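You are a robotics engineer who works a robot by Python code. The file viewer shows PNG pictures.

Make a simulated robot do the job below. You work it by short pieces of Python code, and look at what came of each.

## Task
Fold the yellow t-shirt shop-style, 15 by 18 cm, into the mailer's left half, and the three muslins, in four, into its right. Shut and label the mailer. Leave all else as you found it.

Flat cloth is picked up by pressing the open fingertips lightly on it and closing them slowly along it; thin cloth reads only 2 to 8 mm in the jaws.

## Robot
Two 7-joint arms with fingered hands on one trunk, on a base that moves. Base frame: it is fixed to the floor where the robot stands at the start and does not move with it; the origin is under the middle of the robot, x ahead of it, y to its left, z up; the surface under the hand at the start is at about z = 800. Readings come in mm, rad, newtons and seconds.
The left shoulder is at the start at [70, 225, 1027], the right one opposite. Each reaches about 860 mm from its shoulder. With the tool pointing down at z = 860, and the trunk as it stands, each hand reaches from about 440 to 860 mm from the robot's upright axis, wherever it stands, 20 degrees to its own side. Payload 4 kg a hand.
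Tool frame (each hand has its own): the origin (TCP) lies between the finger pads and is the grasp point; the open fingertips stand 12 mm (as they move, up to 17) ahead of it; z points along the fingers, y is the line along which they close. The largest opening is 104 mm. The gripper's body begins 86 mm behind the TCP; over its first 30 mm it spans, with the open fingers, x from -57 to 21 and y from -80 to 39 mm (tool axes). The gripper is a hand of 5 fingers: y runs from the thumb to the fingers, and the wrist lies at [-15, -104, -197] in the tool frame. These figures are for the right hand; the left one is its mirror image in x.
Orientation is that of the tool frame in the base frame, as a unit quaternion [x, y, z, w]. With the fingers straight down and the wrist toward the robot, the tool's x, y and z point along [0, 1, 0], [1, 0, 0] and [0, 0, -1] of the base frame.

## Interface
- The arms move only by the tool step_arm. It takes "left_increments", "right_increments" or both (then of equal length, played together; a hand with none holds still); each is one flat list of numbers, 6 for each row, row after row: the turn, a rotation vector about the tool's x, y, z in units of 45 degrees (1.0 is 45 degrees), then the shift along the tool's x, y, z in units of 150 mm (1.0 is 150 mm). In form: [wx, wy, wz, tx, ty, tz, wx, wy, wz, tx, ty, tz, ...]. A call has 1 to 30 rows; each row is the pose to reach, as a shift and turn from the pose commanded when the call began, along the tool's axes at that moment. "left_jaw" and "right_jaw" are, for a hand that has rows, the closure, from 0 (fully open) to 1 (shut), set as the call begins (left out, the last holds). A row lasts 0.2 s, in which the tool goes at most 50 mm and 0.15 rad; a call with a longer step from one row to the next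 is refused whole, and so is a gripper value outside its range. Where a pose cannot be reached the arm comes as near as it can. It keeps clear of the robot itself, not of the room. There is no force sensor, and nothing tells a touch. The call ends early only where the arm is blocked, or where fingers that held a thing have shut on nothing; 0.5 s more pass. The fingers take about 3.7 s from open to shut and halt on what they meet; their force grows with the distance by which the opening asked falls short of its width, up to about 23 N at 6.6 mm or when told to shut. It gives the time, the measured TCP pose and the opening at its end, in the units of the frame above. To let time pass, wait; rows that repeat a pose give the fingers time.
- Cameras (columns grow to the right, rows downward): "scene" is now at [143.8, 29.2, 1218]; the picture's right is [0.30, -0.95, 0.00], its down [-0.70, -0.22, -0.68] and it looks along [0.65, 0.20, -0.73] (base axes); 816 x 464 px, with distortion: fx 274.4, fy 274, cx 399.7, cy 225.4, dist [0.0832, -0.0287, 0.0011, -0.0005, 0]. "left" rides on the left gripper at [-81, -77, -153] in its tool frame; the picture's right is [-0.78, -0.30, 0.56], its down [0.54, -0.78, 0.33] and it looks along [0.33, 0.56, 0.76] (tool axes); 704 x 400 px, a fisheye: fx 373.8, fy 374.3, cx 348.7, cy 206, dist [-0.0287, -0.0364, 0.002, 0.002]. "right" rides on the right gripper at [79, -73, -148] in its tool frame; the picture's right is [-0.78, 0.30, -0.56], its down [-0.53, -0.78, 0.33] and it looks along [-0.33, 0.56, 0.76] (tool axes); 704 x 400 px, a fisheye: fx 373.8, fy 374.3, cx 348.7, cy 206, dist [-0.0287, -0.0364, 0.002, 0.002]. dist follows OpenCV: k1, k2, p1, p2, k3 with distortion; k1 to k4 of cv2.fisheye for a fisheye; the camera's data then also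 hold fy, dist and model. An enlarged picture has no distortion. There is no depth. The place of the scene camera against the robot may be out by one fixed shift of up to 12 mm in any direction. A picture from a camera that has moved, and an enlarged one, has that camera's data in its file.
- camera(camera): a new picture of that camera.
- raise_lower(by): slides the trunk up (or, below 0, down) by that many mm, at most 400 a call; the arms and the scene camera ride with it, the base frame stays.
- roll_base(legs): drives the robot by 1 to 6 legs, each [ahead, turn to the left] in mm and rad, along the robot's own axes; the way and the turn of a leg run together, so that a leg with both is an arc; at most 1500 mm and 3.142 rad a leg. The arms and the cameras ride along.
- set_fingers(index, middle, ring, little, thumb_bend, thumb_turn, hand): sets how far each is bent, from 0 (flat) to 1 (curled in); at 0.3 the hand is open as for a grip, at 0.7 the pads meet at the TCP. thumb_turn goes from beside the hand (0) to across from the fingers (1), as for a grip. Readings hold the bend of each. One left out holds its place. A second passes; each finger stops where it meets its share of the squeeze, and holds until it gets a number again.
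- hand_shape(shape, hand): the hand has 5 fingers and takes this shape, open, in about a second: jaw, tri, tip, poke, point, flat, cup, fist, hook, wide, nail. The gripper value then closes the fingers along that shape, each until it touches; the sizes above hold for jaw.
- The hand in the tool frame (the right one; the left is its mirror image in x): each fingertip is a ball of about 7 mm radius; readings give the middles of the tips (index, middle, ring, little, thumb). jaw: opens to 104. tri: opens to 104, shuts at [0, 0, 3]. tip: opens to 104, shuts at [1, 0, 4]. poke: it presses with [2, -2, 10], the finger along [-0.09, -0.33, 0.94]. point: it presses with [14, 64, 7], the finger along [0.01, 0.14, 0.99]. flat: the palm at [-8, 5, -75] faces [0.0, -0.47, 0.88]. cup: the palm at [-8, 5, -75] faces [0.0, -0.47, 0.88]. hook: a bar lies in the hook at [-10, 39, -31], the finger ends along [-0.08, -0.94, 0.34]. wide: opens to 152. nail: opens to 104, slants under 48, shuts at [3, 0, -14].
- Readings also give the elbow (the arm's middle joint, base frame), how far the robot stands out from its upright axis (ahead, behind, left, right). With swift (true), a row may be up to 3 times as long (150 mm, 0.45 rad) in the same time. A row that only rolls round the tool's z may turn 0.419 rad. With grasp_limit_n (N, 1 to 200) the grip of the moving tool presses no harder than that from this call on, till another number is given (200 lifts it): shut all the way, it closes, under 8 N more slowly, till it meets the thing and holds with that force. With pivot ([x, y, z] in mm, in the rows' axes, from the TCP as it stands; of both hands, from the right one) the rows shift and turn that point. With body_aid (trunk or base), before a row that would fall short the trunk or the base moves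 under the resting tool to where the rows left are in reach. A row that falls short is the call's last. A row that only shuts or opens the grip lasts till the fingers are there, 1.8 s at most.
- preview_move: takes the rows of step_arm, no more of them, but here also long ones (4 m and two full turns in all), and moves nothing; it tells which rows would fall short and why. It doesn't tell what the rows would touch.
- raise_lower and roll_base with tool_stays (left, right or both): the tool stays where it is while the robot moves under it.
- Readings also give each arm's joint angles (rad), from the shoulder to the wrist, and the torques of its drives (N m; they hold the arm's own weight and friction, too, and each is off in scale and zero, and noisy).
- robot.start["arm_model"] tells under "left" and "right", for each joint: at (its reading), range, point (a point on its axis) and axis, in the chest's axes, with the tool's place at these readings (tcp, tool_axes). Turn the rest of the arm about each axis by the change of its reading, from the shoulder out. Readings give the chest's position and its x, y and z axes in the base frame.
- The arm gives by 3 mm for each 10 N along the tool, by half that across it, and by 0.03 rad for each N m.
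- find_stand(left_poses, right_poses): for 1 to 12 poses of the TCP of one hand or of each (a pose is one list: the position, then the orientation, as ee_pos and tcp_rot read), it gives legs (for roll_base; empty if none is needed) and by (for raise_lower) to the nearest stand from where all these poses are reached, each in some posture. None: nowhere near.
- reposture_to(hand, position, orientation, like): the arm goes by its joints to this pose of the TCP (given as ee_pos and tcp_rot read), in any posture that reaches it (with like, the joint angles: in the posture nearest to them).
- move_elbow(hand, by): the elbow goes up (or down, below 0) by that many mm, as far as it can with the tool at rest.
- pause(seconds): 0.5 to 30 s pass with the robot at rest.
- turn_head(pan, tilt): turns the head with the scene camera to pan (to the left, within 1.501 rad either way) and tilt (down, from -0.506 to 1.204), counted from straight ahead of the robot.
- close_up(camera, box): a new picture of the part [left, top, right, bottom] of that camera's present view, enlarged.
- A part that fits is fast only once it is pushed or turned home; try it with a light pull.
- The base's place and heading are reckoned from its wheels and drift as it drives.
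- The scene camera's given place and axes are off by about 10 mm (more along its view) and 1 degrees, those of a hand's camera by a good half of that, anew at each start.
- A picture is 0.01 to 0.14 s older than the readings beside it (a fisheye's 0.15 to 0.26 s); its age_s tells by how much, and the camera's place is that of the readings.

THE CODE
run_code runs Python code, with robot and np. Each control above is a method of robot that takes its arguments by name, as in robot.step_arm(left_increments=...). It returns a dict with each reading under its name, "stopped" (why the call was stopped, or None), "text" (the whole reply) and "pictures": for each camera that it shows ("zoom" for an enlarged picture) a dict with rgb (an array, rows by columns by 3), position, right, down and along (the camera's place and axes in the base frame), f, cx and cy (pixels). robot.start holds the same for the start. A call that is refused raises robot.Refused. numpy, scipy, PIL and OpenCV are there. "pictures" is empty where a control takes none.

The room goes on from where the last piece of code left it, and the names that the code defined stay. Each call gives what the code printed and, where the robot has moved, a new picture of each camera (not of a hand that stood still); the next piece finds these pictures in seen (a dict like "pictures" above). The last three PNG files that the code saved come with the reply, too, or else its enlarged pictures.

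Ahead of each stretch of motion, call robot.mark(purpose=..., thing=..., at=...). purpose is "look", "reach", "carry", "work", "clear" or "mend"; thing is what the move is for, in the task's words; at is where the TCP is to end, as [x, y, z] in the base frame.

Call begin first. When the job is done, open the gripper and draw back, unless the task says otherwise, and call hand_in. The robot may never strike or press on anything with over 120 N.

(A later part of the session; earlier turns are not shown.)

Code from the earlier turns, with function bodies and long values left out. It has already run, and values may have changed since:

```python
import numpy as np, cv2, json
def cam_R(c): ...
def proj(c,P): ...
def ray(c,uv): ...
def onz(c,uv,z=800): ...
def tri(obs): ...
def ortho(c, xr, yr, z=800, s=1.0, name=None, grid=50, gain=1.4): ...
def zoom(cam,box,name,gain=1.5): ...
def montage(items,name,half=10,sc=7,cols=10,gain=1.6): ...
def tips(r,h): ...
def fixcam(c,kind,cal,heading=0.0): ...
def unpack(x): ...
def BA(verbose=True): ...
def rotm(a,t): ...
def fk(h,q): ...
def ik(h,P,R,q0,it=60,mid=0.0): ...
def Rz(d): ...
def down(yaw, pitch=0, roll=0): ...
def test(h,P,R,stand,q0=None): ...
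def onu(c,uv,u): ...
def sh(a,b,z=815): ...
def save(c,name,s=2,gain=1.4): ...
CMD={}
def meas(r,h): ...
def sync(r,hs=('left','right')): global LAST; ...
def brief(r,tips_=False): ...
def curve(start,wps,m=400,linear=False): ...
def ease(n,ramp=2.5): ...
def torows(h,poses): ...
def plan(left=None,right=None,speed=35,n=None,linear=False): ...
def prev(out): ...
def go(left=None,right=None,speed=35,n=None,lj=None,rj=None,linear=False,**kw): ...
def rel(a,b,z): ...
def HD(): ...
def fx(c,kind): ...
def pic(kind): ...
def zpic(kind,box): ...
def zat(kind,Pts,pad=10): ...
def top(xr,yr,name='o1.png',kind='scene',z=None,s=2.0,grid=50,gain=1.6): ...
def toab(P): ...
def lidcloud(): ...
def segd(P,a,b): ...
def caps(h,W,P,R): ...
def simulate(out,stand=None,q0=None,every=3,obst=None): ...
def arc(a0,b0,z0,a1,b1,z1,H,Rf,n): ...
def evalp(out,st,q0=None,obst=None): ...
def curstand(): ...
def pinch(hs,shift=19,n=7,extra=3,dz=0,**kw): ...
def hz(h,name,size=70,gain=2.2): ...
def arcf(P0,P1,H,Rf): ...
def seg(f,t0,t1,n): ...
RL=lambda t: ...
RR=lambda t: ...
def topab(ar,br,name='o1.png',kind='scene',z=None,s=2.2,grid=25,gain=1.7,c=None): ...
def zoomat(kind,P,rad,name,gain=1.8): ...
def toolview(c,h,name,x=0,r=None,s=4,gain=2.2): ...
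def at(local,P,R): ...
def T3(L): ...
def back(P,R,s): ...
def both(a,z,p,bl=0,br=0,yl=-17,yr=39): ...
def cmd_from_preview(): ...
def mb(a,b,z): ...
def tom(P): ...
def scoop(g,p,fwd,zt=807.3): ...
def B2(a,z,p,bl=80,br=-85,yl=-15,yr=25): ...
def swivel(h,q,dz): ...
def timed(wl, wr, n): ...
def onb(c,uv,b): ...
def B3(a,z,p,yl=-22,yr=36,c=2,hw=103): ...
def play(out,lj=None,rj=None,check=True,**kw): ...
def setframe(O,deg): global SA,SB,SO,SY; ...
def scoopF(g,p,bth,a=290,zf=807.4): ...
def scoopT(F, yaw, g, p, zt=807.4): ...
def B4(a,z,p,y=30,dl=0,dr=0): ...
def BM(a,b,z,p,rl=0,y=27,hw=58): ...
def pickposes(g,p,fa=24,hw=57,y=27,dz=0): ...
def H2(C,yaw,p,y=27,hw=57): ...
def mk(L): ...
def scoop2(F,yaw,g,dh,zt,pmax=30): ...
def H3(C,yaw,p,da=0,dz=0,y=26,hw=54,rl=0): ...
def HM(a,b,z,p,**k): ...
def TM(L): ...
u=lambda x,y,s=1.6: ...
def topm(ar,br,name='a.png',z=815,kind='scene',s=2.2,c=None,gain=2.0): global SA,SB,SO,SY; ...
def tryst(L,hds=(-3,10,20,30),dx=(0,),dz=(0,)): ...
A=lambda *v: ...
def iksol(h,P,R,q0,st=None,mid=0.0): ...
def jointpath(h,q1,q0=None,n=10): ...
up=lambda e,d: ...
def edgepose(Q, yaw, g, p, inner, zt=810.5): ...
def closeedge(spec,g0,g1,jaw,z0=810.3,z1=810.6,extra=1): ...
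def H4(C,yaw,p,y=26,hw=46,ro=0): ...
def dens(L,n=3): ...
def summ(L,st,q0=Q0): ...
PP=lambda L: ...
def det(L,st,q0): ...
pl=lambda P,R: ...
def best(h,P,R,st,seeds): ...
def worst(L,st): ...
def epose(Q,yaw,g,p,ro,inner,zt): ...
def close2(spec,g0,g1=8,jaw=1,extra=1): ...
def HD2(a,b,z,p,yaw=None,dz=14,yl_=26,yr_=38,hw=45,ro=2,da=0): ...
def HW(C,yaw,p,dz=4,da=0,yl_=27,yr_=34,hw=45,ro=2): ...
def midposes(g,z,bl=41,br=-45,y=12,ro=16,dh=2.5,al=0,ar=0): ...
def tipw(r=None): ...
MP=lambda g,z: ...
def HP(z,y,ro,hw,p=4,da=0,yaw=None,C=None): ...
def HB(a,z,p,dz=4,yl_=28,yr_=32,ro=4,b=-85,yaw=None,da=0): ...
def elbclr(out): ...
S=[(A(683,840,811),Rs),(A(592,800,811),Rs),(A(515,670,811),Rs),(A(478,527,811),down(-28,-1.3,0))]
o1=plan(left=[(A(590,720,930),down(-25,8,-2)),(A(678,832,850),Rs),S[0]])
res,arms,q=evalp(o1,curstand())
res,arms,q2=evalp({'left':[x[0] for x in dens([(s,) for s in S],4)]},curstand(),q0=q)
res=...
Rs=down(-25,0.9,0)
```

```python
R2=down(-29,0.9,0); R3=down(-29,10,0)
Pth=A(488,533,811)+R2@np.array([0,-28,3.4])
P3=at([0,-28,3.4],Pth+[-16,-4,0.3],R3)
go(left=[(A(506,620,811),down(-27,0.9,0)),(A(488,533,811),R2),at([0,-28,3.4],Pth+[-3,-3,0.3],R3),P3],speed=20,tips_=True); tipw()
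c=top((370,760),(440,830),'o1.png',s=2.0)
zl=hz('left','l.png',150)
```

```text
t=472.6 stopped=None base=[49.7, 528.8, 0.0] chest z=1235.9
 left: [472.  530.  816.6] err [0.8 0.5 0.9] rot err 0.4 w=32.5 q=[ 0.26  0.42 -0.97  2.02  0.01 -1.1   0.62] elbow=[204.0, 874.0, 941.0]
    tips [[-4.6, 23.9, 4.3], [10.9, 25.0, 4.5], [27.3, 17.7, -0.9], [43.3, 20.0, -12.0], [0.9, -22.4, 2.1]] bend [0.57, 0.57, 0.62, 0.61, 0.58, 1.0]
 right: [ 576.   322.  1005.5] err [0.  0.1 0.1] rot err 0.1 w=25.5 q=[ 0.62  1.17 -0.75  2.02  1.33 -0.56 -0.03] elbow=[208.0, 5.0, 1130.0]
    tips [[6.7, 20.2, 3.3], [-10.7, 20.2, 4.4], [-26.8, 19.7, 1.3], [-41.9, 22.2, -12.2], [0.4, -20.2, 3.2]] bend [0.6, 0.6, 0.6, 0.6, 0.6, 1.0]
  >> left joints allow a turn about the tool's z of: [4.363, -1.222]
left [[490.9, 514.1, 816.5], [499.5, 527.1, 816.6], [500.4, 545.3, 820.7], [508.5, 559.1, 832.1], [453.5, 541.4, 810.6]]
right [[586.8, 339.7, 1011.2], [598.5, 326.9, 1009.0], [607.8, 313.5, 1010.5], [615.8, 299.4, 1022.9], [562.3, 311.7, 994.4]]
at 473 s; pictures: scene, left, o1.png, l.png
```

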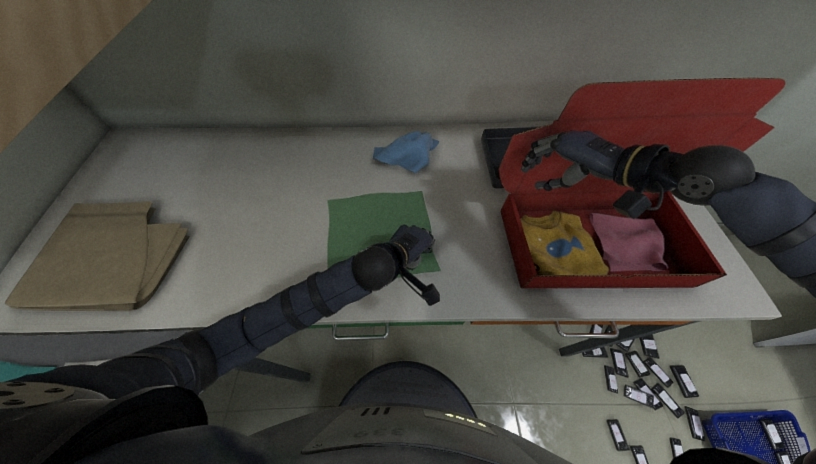

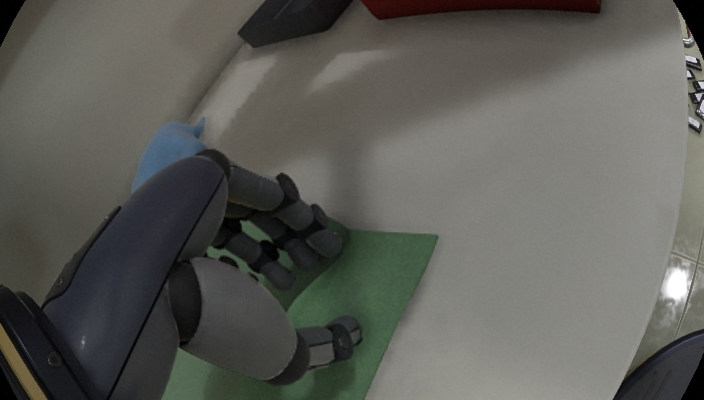

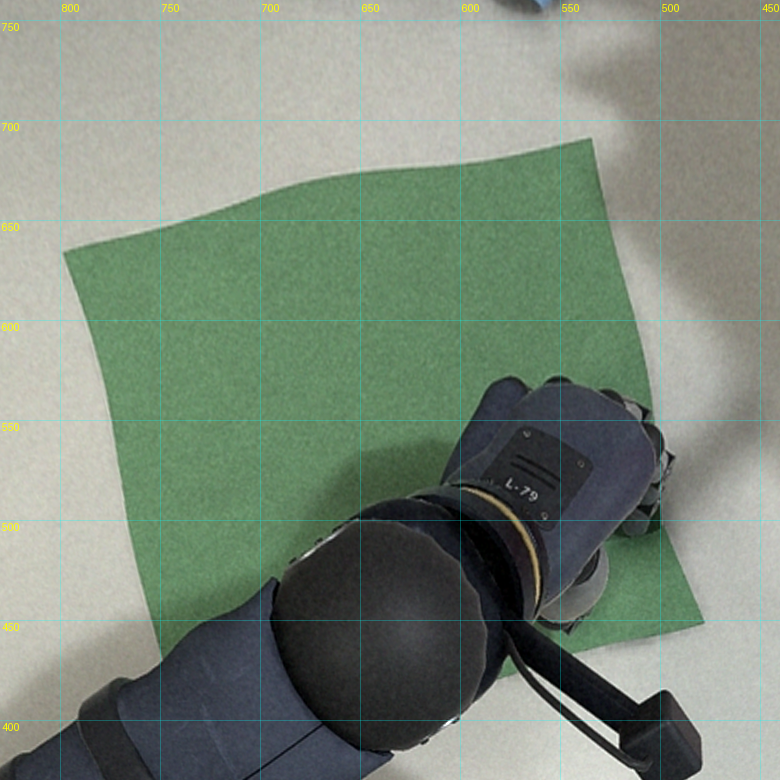

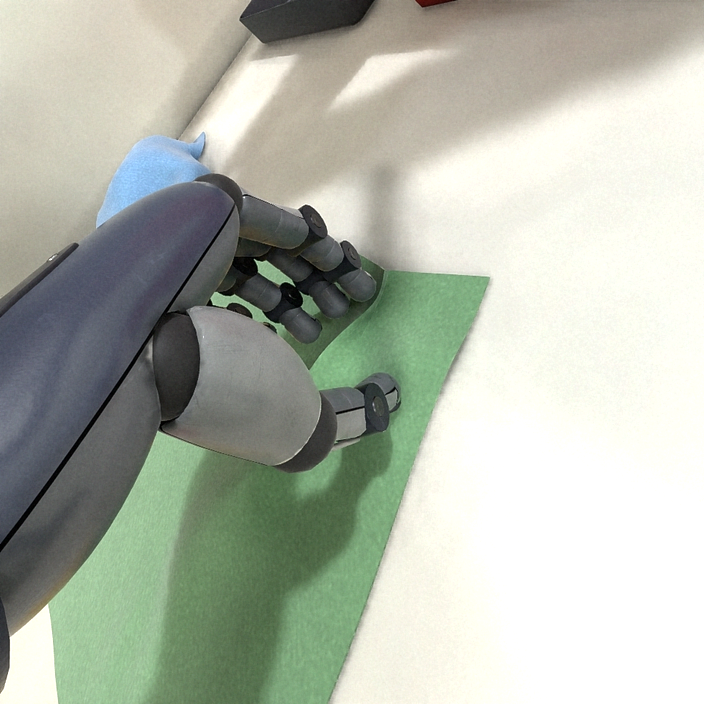

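```python
Lh=(A(652,668,880),down(-72,3,0)); Rh=(A(445,520,915),down(72,6,0))
robot.mark(purpose='reach',thing='green muslin',at=[648,662,812])
out=plan(left=[(A(474,532,850),down(-31,9,0)),(A(560,600,895),down(-52,6,0)),Lh],right=[(A(525,385,1000),down(45,20,2)),(A(470,460,965),down(60,12,0)),Rh],speed=30)
res,arms,q=evalp(out,curstand()); print(res,arms,q)
play(out,lj=0.55,rj=0.55,tips_=True)
c=top((350,740),(440,830),'o1.png',s=2.0)
top((350,740),(440,830),'o2.png',s=2.0,kind='left')
```

```text
{'left': [0, (0.41, 4), (90, 'upper-cab')], 'right': [0, (0.26, 4), (30, 'palm-lid')]} (117, 'palm-fing') {'left': array([ 0.908,  0.556, -0.915,  1.251,  1.481, -1.128, -0.868]), 'right': array([ 0.757,  0.668, -1.115,  2.122,  0.998, -1.033, -0.018])}
t=475.4 stopped=None base=[49.7, 528.8, 0.0] chest z=1236.0
 left: [652.1 667.8 880.1] err [ 0.1 -0.2  0.1] rot err 0.4 w=46.5 q=[ 0.88  0.54 -0.86  1.25  1.45 -1.16 -0.88] elbow=[348.0, 910.0, 1062.0]
    tips [[-6.0, 29.8, 3.8], [11.4, 30.5, 4.4], [27.7, 30.4, 0.0], [43.2, 33.6, -11.8], [-0.5, -30.8, 3.3]] bend [0.52, 0.52, 0.52, 0.52, 0.51, 1.0]
 right: [445.1 520.4 914.7] err [ 0.1  0.4 -0.3] rot err 0.2 w=46.2 q=[ 0.74  0.66 -1.1   2.12  1.   -1.04 -0.03] elbow=[305.0, 114.0, 1043.0]
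    tips [[5.7, 31.4, 4.4], [-11.5, 29.9, 3.6], [-26.6, 30.9, 1.3], [-42.2, 33.0, -12.2], [0.6, -30.9, 3.0]] bend [0.52, 0.52, 0.52, 0.52, 0.52, 1.0]
  >> left joints allow a turn about the tool's z of: [1.047, -2.618] | right joints allow a turn about the tool's z of: [1.571, -3.491]
at 475 s; pictures: scene, right, left, o1.png, o2.png
```

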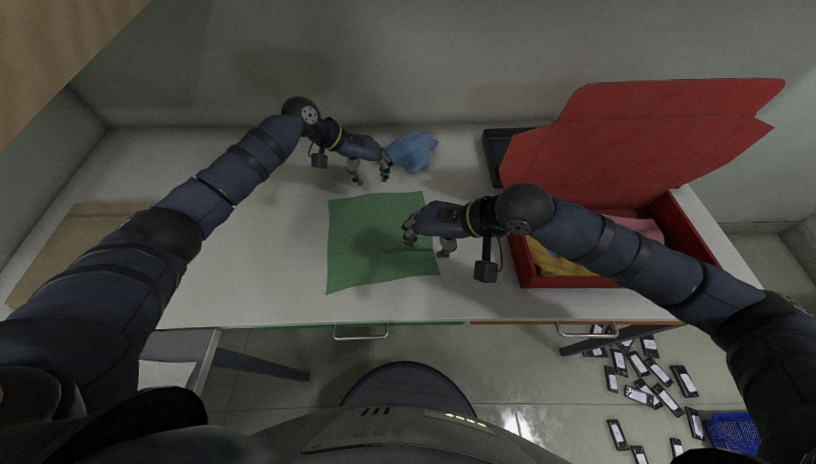

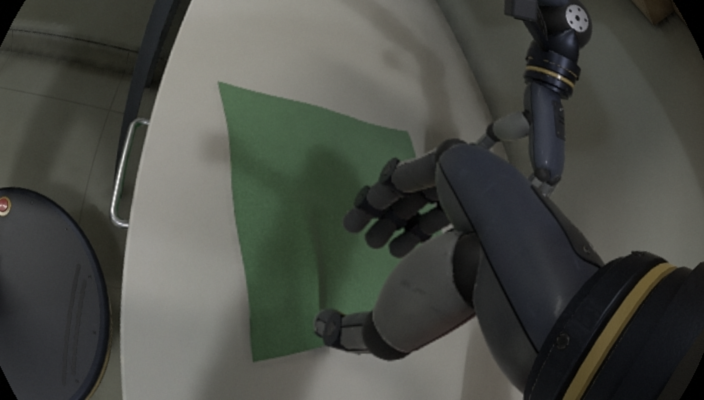

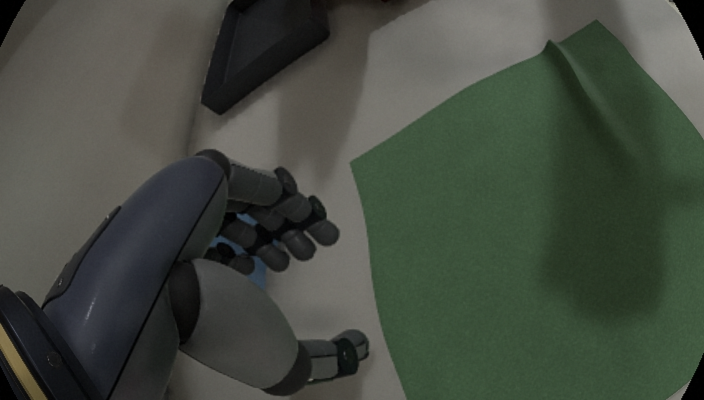

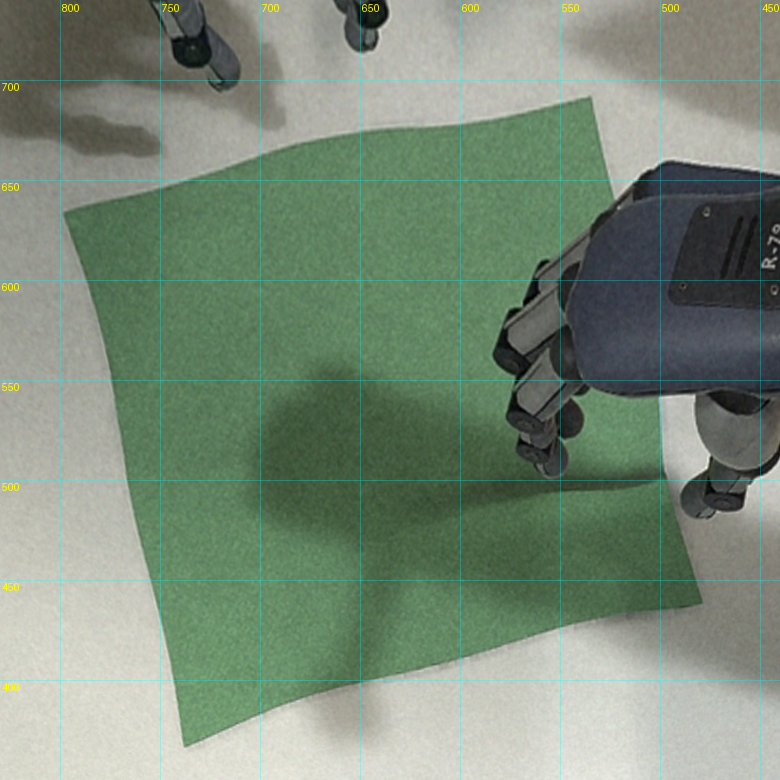

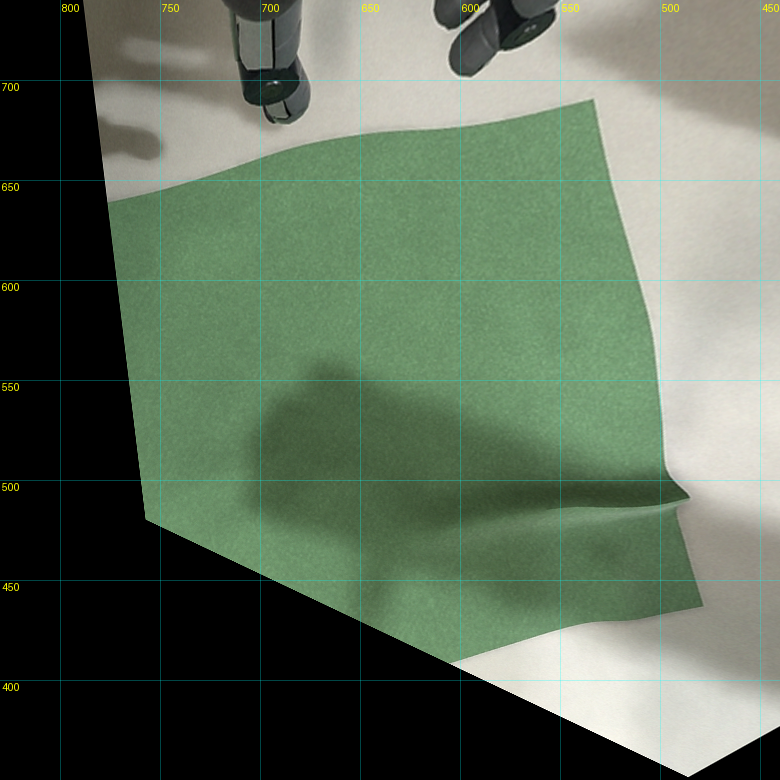

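```python
setframe(A(532.5,637.2,0),12.5)
Lp=(sh(123,1.5,811),down(-76,0.7,0)); Rp=(sh(-106,-1.5,811),down(96,0.7,0))
out=plan(left=[up(Lp,25),Lp],right=[(sh(-104,-30,872),down(88,3,0)),up(Rp,22),Rp],speed=24)
print(evalp(out,curstand())[:2])
play(out,tips_=True); tipw()
c=topab((-170,170),(-170,170),'o1.png',s=2.2)
hz('left','l.png',110); hz('right','r.png',110)
```

```text
({'left': [0, (0.85, 2), (95, 'upper-cab')], 'right': [0, (0.4, 4), (97, 'fore-lid')]}, (92, 'cam-palm'))
t=477.6 stopped=None base=[49.7, 528.8, 0.0] chest z=1236.1
 left: [652.8 665.5 812.7] err [0.5 0.2 1.7] rot err 0.3 w=46.9 q=[ 0.85  0.44 -0.89  1.05  1.44 -1.12 -1.07] elbow=[352.0, 882.0, 1045.0]
    tips [[-6.0, 29.8, 3.8], [11.4, 30.5, 4.4], [27.7, 30.4, 0.0], [43.2, 33.6, -11.8], [-0.2, -31.7, 3.0]] bend [0.52, 0.52, 0.52, 0.52, 0.5, 1.0]
 right: [429.1 613.4 812.8] err [-0.2  0.6  1.8] rot err 0.3 w=46.5 q=[ 0.78  0.32 -1.32  1.68  1.13 -1.01 -0.5 ] elbow=[343.0, 220.0, 1013.0]
    tips [[5.7, 31.4, 4.4], [-11.5, 29.9, 3.6], [-26.6, 30.9, 1.3], [-42.2, 33.0, -12.2], [0.2, -32.1, 3.0]] bend [0.52, 0.52, 0.52, 0.52, 0.52, 1.0]
  >> left joints allow a turn about the tool's z of: [0.698, -3.316] | right joints allow a turn about the tool's z of: [1.92, -2.793]
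left [[654.3, 635.1, 809.3], [671.3, 638.7, 808.8], [687.1, 642.8, 813.3], [702.8, 643.6, 825.2], [644.9, 696.1, 809.2]]
right [[420.2, 644.1, 808.6], [437.5, 644.3, 809.4], [452.4, 646.9, 811.8], [467.7, 650.4, 825.3], [432.2, 581.5, 809.5]]
at 478 s; pictures: scene, right, left, o1.png, l.png, r.png
```

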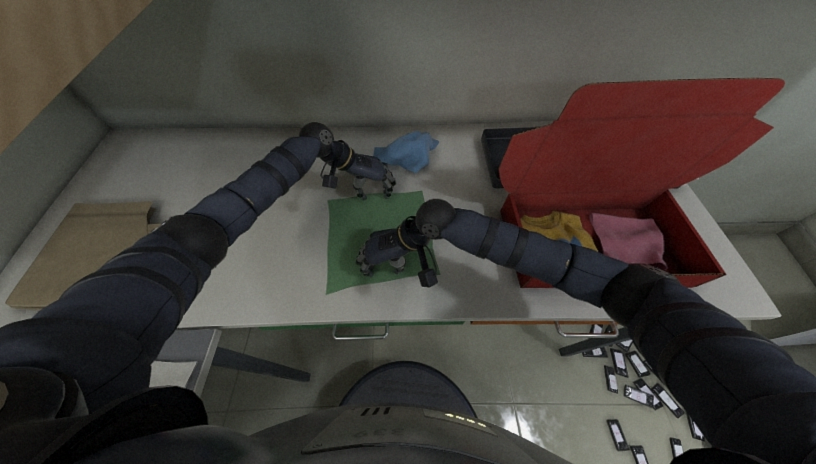

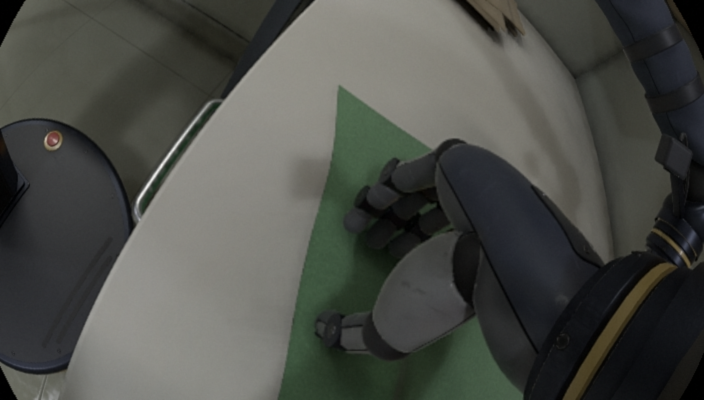

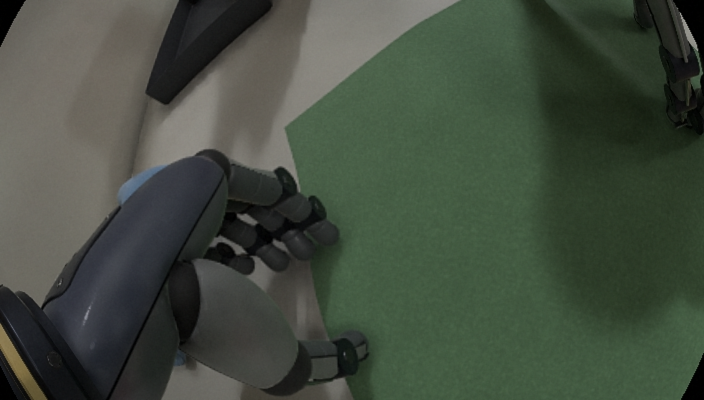

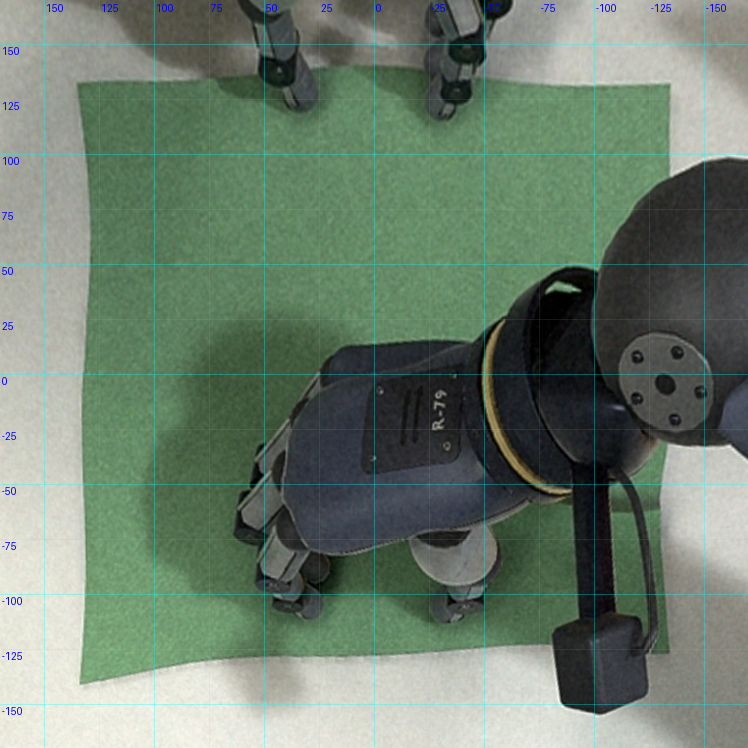

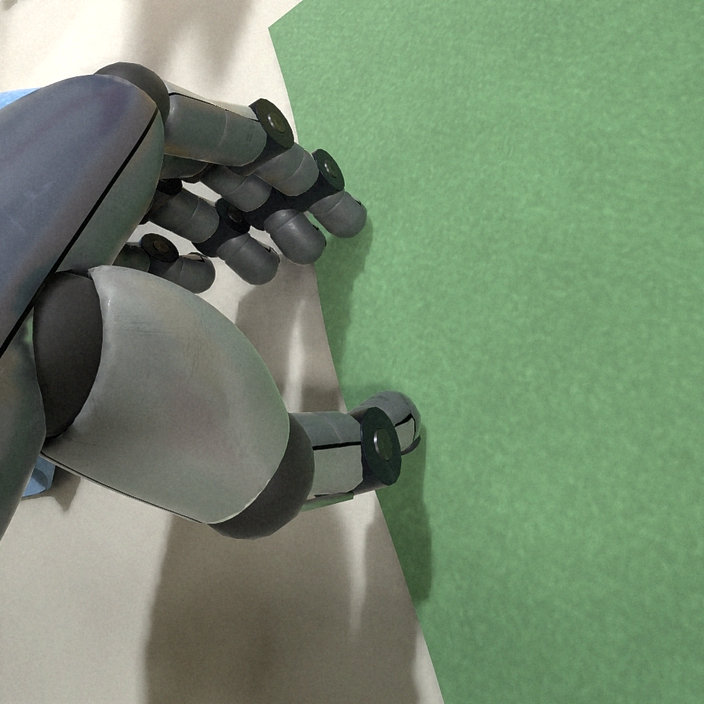

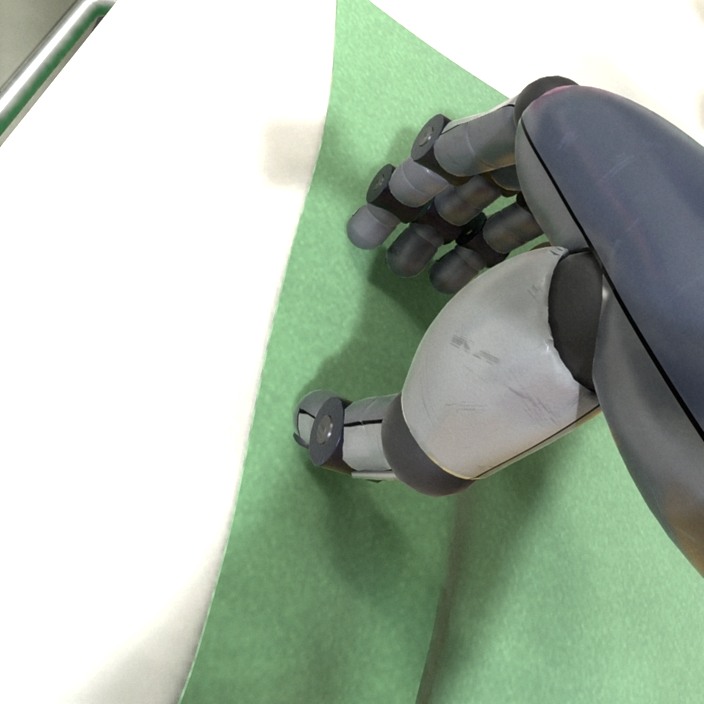

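```python
play({'left':[up(Lp,-0.3)]*9,'right':[up(Rp,-0.3)]*9},lj=1,rj=1,tips_=True)
c=topab((-170,170),(-170,170),'o1.png',s=2.2)
hz('left','l.png',110); hz('right','r.png',110)
```

```text
t=481.5 stopped=None base=[49.7, 528.8, 0.0] chest z=1236.0
 left: [652.4 665.1 812.9] err [ 0.1 -0.2  2.2] rot err 0.3 w=0.0 q=[ 0.85  0.44 -0.89  1.06  1.44 -1.12 -1.07] elbow=[352.0, 882.0, 1045.0]
    tips [[-7.1, 0.8, 4.0], [9.9, 3.8, 4.3], [26.6, -0.3, 0.7], [42.1, 2.0, -13.0], [1.4, -8.3, 2.8]] bend [0.7, 0.71, 0.72, 0.72, 0.7, 1.0]
 right: [429.8 613.7 813.1] err [0.5 0.9 2.4] rot err 0.3 w=0.0 q=[ 0.78  0.32 -1.32  1.68  1.13 -1.01 -0.51] elbow=[343.0, 220.0, 1013.0]
    tips [[6.9, 3.8, 5.0], [-9.0, 2.7, 3.3], [-27.2, -0.4, -0.1], [-41.2, 1.7, -12.2], [-0.8, -7.8, 2.7]] bend [0.69, 0.71, 0.72, 0.72, 0.7, 1.0]
  >> left joints allow a turn about the tool's z of: [0.698, -3.316] | right joints allow a turn about the tool's z of: [1.92, -2.793]
at 482 s; pictures: scene, right, left, o1.png, l.png, r.png
```

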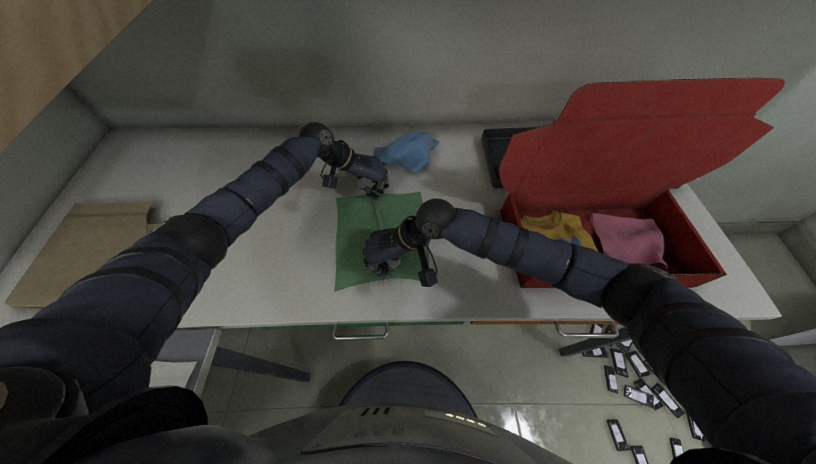

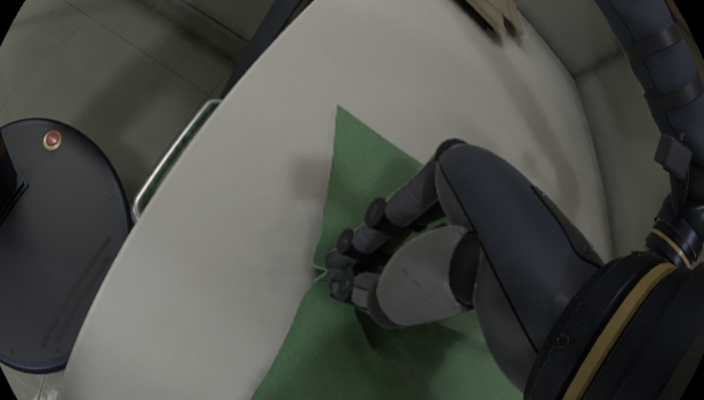

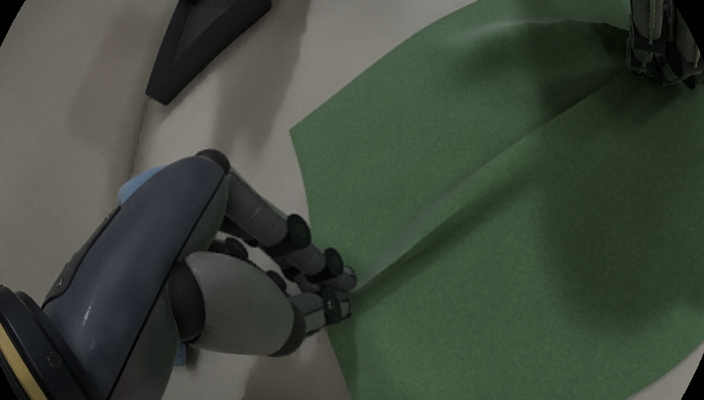

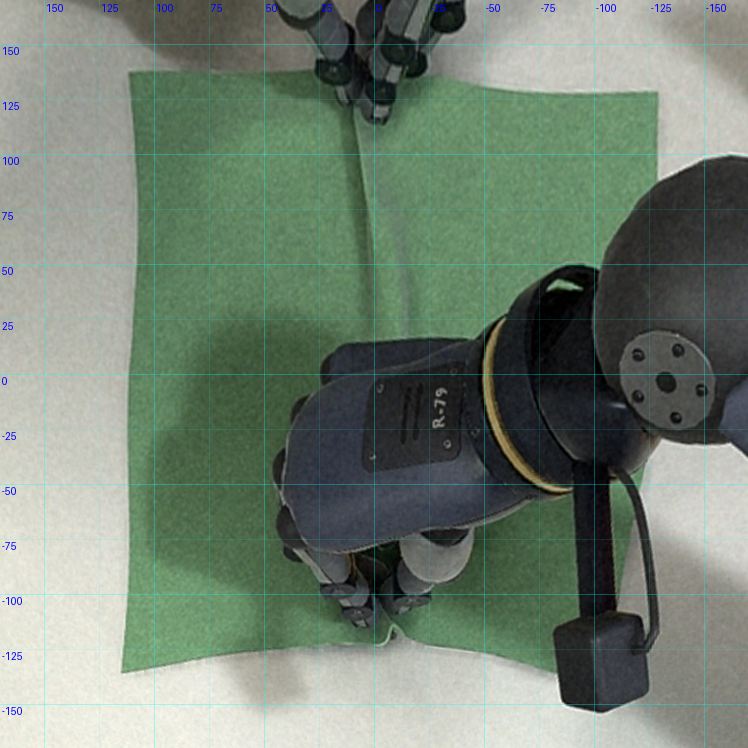

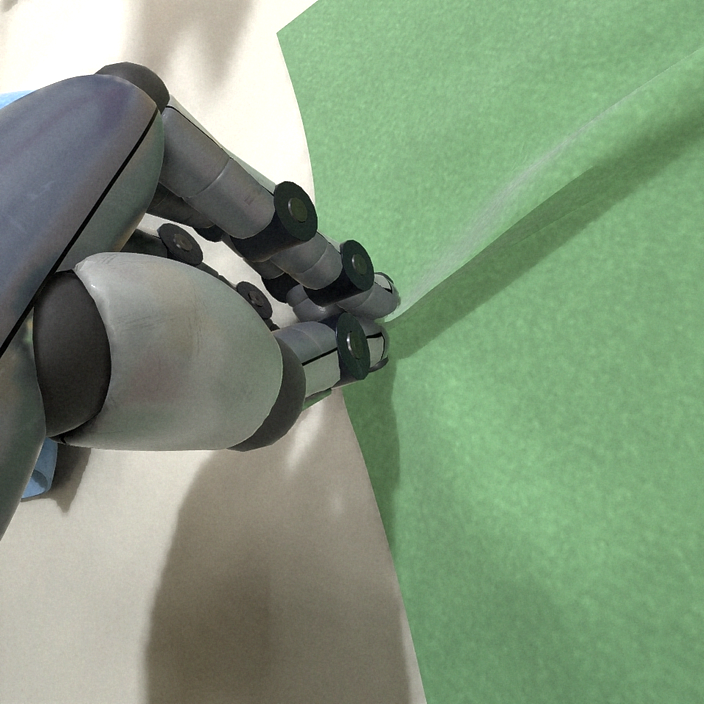

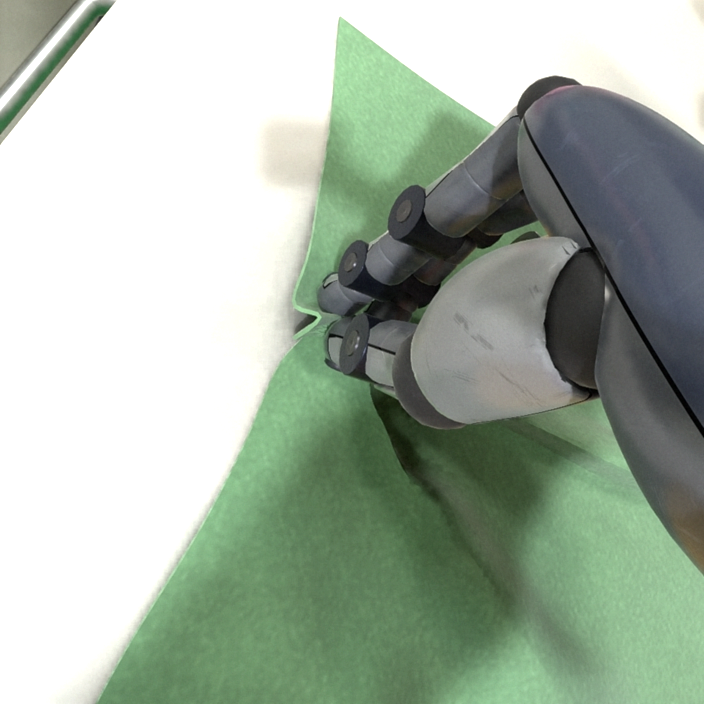

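```python
robot.mark(purpose='mend',thing='green muslin',at=[float(v) for v in sh(113,-8,811)])
R_=Lp[1]
play({'left':[(sh(123,1.5,815),R_),(sh(123,1.5,819),R_),(sh(122,0,821),R_),(sh(119,-3,822),R_),(sh(115,-6,821),R_),(sh(113,-7,819),R_)]},lj=0.68,tips_=True)
c=topab((-170,170),(-170,170),'o1.png',s=2.2)
hz('left','l.png',110)
```

```text
t=483.0 stopped=None base=[49.7, 528.8, 0.0] chest z=1236.0
 left: [644.1 654.8 819.5] err [-0.2 -0.   0.5] rot err 0.3 w=31.8 q=[ 0.84  0.46 -0.9   1.13  1.42 -1.12 -1.  ] elbow=[348.0, 886.0, 1043.0]
    tips [[-6.3, 23.8, 3.9], [11.3, 24.4, 4.1], [27.3, 23.5, -0.3], [43.4, 25.4, -11.9], [-0.1, -25.6, 3.1]] bend [0.57, 0.57, 0.57, 0.57, 0.58, 1.0]
 right: [429.7 613.6 813.1] err [0.4 0.8 2.4] rot err 0.2 w=0.0 q=[ 0.78  0.32 -1.32  1.68  1.13 -1.01 -0.5 ] elbow=[343.0, 219.0, 1013.0]
    tips [[6.9, 3.8, 5.0], [-9.0, 2.7, 3.3], [-27.2, -0.4, -0.1], [-41.2, 1.7, -12.2], [-0.8, -7.8, 2.7]] bend [0.69, 0.71, 0.72, 0.72, 0.7, 1.0]
  >> left joints allow a turn about the tool's z of: [0.873, -3.316]
at 483 s; pictures: scene, left, o1.png, l.png
```

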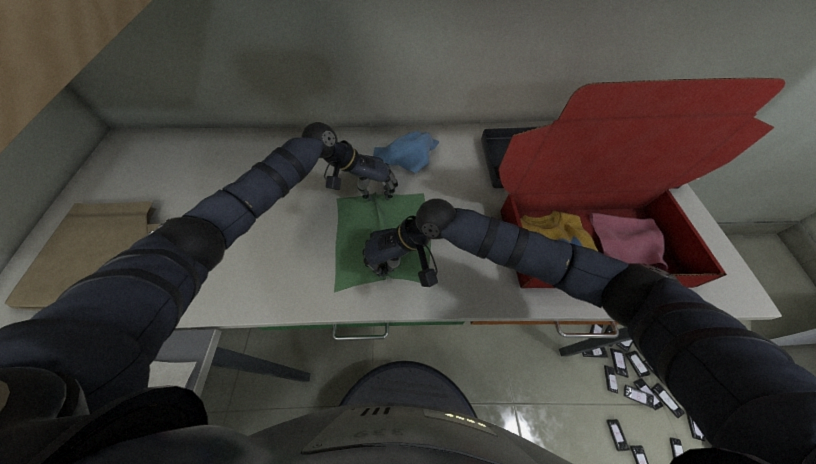

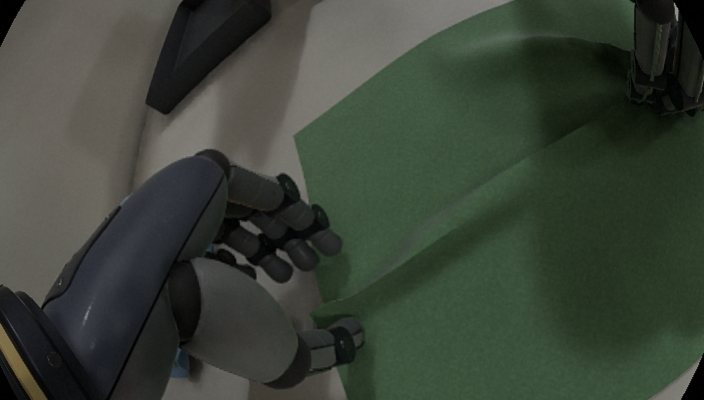

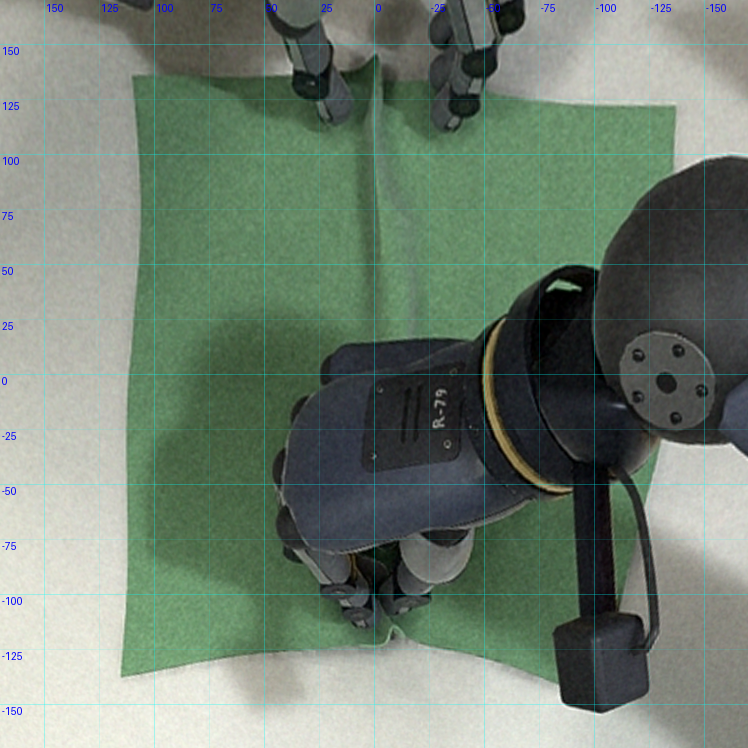

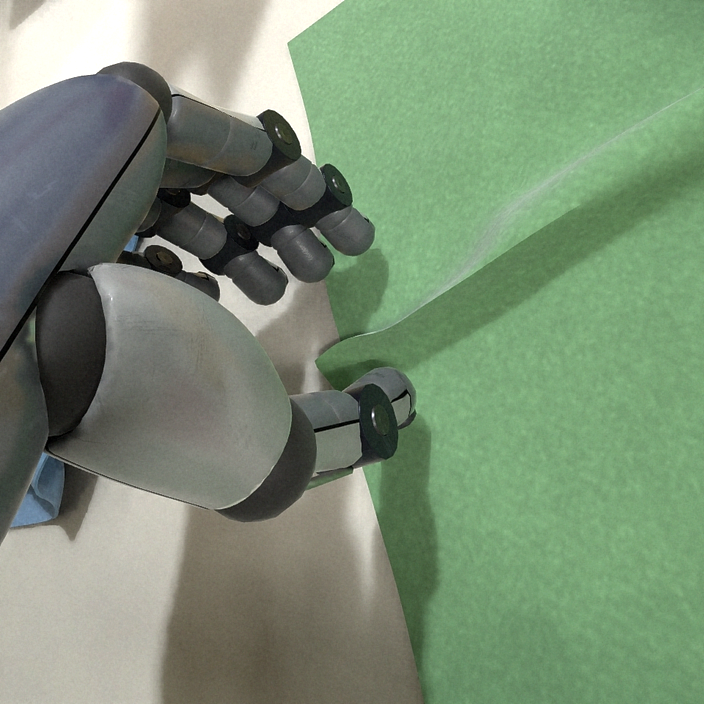

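```python
R_=down(-76,0.2,2.5); Lp=(sh(109,-12.5,810.8),R_)
go(left=[(sh(110,-12,817),R_),Lp],n=3,tips_=True); tipw()
play({'left':[up(Lp,-0.3)]*7},lj=1,tips_=True)
c=topab((-170,170),(-170,170),'o1.png',s=2.2)
hz('left','l.png',110)
```

```text
t=483.9 stopped=None base=[49.7, 528.8, 0.0] chest z=1236.8
 left: [642.2 648.5 813.1] err [ 0.6 -0.1  2.3] rot err 0.4 w=31.8 q=[ 0.83  0.47 -0.94  1.17  1.39 -1.06 -0.98] elbow=[345.0, 889.0, 1042.0]
    tips [[-6.3, 23.8, 3.9], [11.3, 24.4, 4.1], [27.3, 23.5, -0.3], [43.4, 25.4, -11.9], [0.6, -24.1, 3.2]] bend [0.57, 0.57, 0.57, 0.57, 0.59, 1.0]
 right: [429.6 613.6 813.1] err [0.3 0.8 2.4] rot err 0.2 w=0.0 q=[ 0.78  0.32 -1.32  1.68  1.13 -1.01 -0.51] elbow=[343.0, 220.0, 1013.0]
    tips [[6.9, 3.8, 5.0], [-9.0, 2.7, 3.3], [-27.2, -0.4, -0.1], [-41.2, 1.7, -12.2], [-0.8, -7.8, 2.7]] bend [0.69, 0.71, 0.72, 0.72, 0.7, 1.0]
  >> left joints allow a turn about the tool's z of: [0.873, -3.491]
left [[642.1, 623.9, 809.1], [659.3, 627.6, 809.7], [674.4, 632.4, 814.9], [689.9, 634.5, 827.2], [637.0, 672.0, 809.7]]
right [[422.3, 616.7, 808.1], [438.3, 617.2, 809.8], [456.7, 616.0, 813.2], [470.4, 619.4, 825.3], [431.2, 605.9, 810.3]]
t=486.9 stopped=None base=[49.7, 528.8, 0.0] chest z=1236.7
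 left: [642.  647.9 813.5] err [ 0.4 -0.7  3. ] rot err 0.4 w=0.0 q=[ 0.83  0.47 -0.94  1.17  1.39 -1.06 -0.98] elbow=[345.0, 889.0, 1042.0]
    tips [[-6.7, -0.7, 2.7], [10.5, 3.4, 4.7], [27.7, 0.0, 0.0], [42.5, 2.0, -12.1], [2.4, 3.4, 1.6]] bend [0.71, 0.7, 0.72, 0.72, 0.7, 1.0]
 right: [429.6 613.6 813.1] err [0.3 0.8 2.4] rot err 0.2 w=0.0 q=[ 0.78  0.32 -1.32  1.68  1.13 -1.01 -0.51] elbow=[343.0, 220.0, 1013.0]
    tips [[6.9, 3.8, 5.0], [-9.0, 2.7, 3.3], [-27.2, -0.4, -0.1], [-41.2, 1.7, -12.2], [-0.8, -7.8, 2.7]] bend [0.69, 0.71, 0.72, 0.72, 0.7, 1.0]
  >> left joints allow a turn about the tool's z of: [0.873, -3.491]
at 487 s; pictures: scene, left, o1.png, l.png
```

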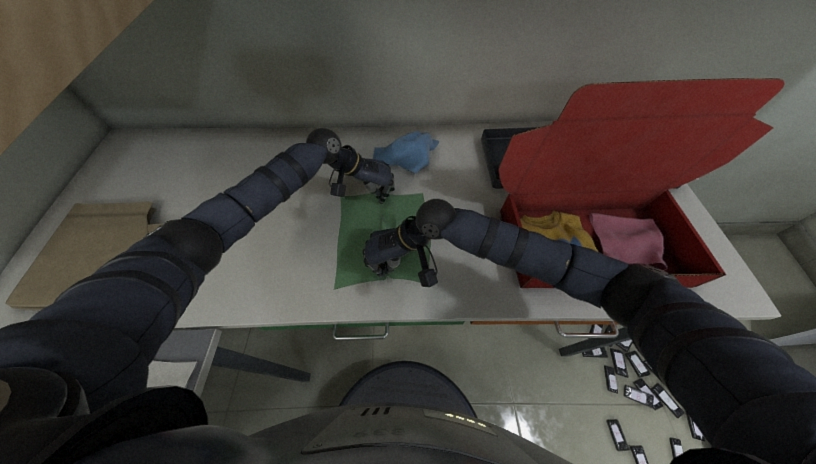

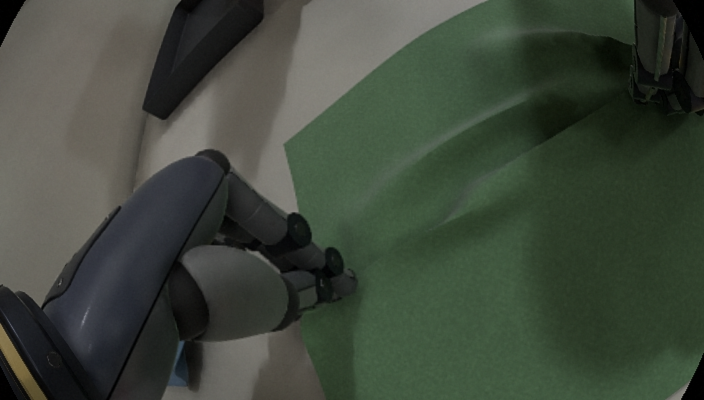

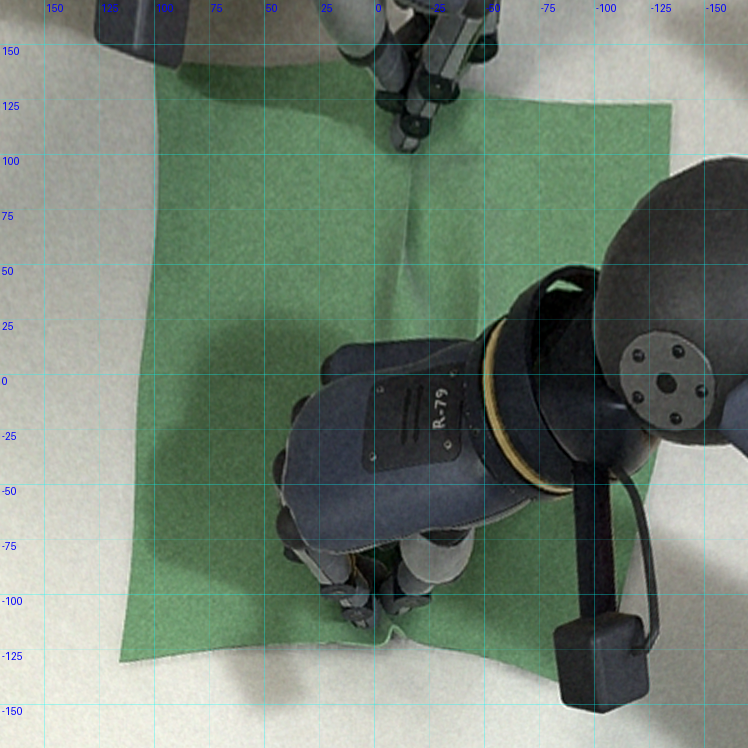

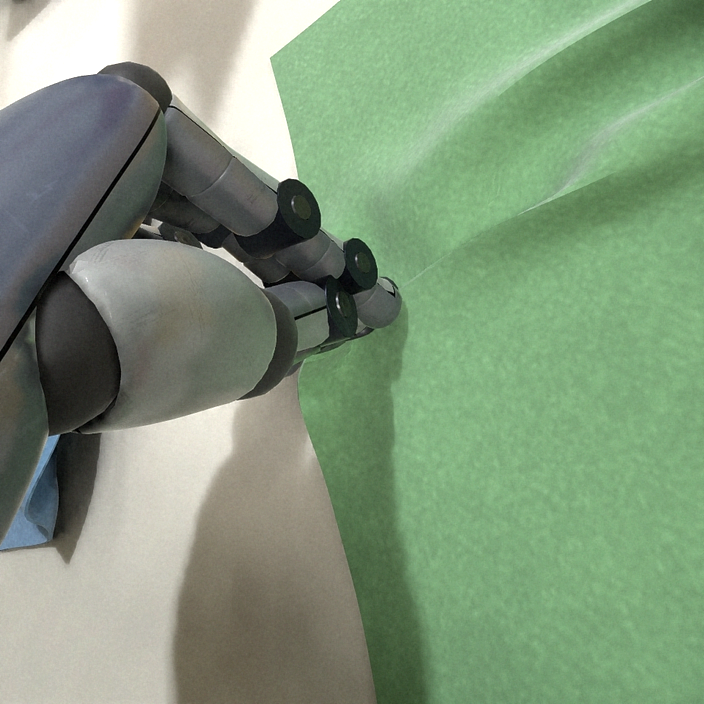

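```python
go(left=[(sh(109,-12.5,826),R_)],n=3,tips_=True)
c=topab((-170,170),(-170,170),'o1.png',s=2.2)
hz('left','l.png',110)
```

```text
t=487.9 stopped=None base=[49.7, 528.8, 0.0] chest z=1236.7
 left: [642.  648.7 825.8] err [ 0.4  0.1 -0.2] rot err 0.2 w=0.0 q=[ 0.84  0.48 -0.94  1.2   1.39 -1.08 -0.95] elbow=[346.0, 893.0, 1045.9]
    tips [[-7.3, 0.4, 3.1], [10.8, 4.7, 3.7], [27.7, 0.0, 0.0], [42.5, 2.0, -12.1], [2.4, 3.4, 1.6]] bend [0.71, 0.7, 0.72, 0.72, 0.7, 1.0]
 right: [429.6 613.7 813.1] err [0.3 0.9 2.4] rot err 0.2 w=0.0 q=[ 0.78  0.32 -1.32  1.68  1.13 -1.01 -0.51] elbow=[343.0, 220.0, 1013.0]
    tips [[6.9, 3.8, 5.0], [-9.0, 2.7, 3.3], [-27.2, -0.4, -0.1], [-41.2, 1.7, -12.2], [-0.8, -7.8, 2.7]] bend [0.69, 0.71, 0.72, 0.72, 0.7, 1.0]
  >> left joints allow a turn about the tool's z of: [1.047, -3.491]
at 489 s; pictures: scene, left, o1.png, l.png
```

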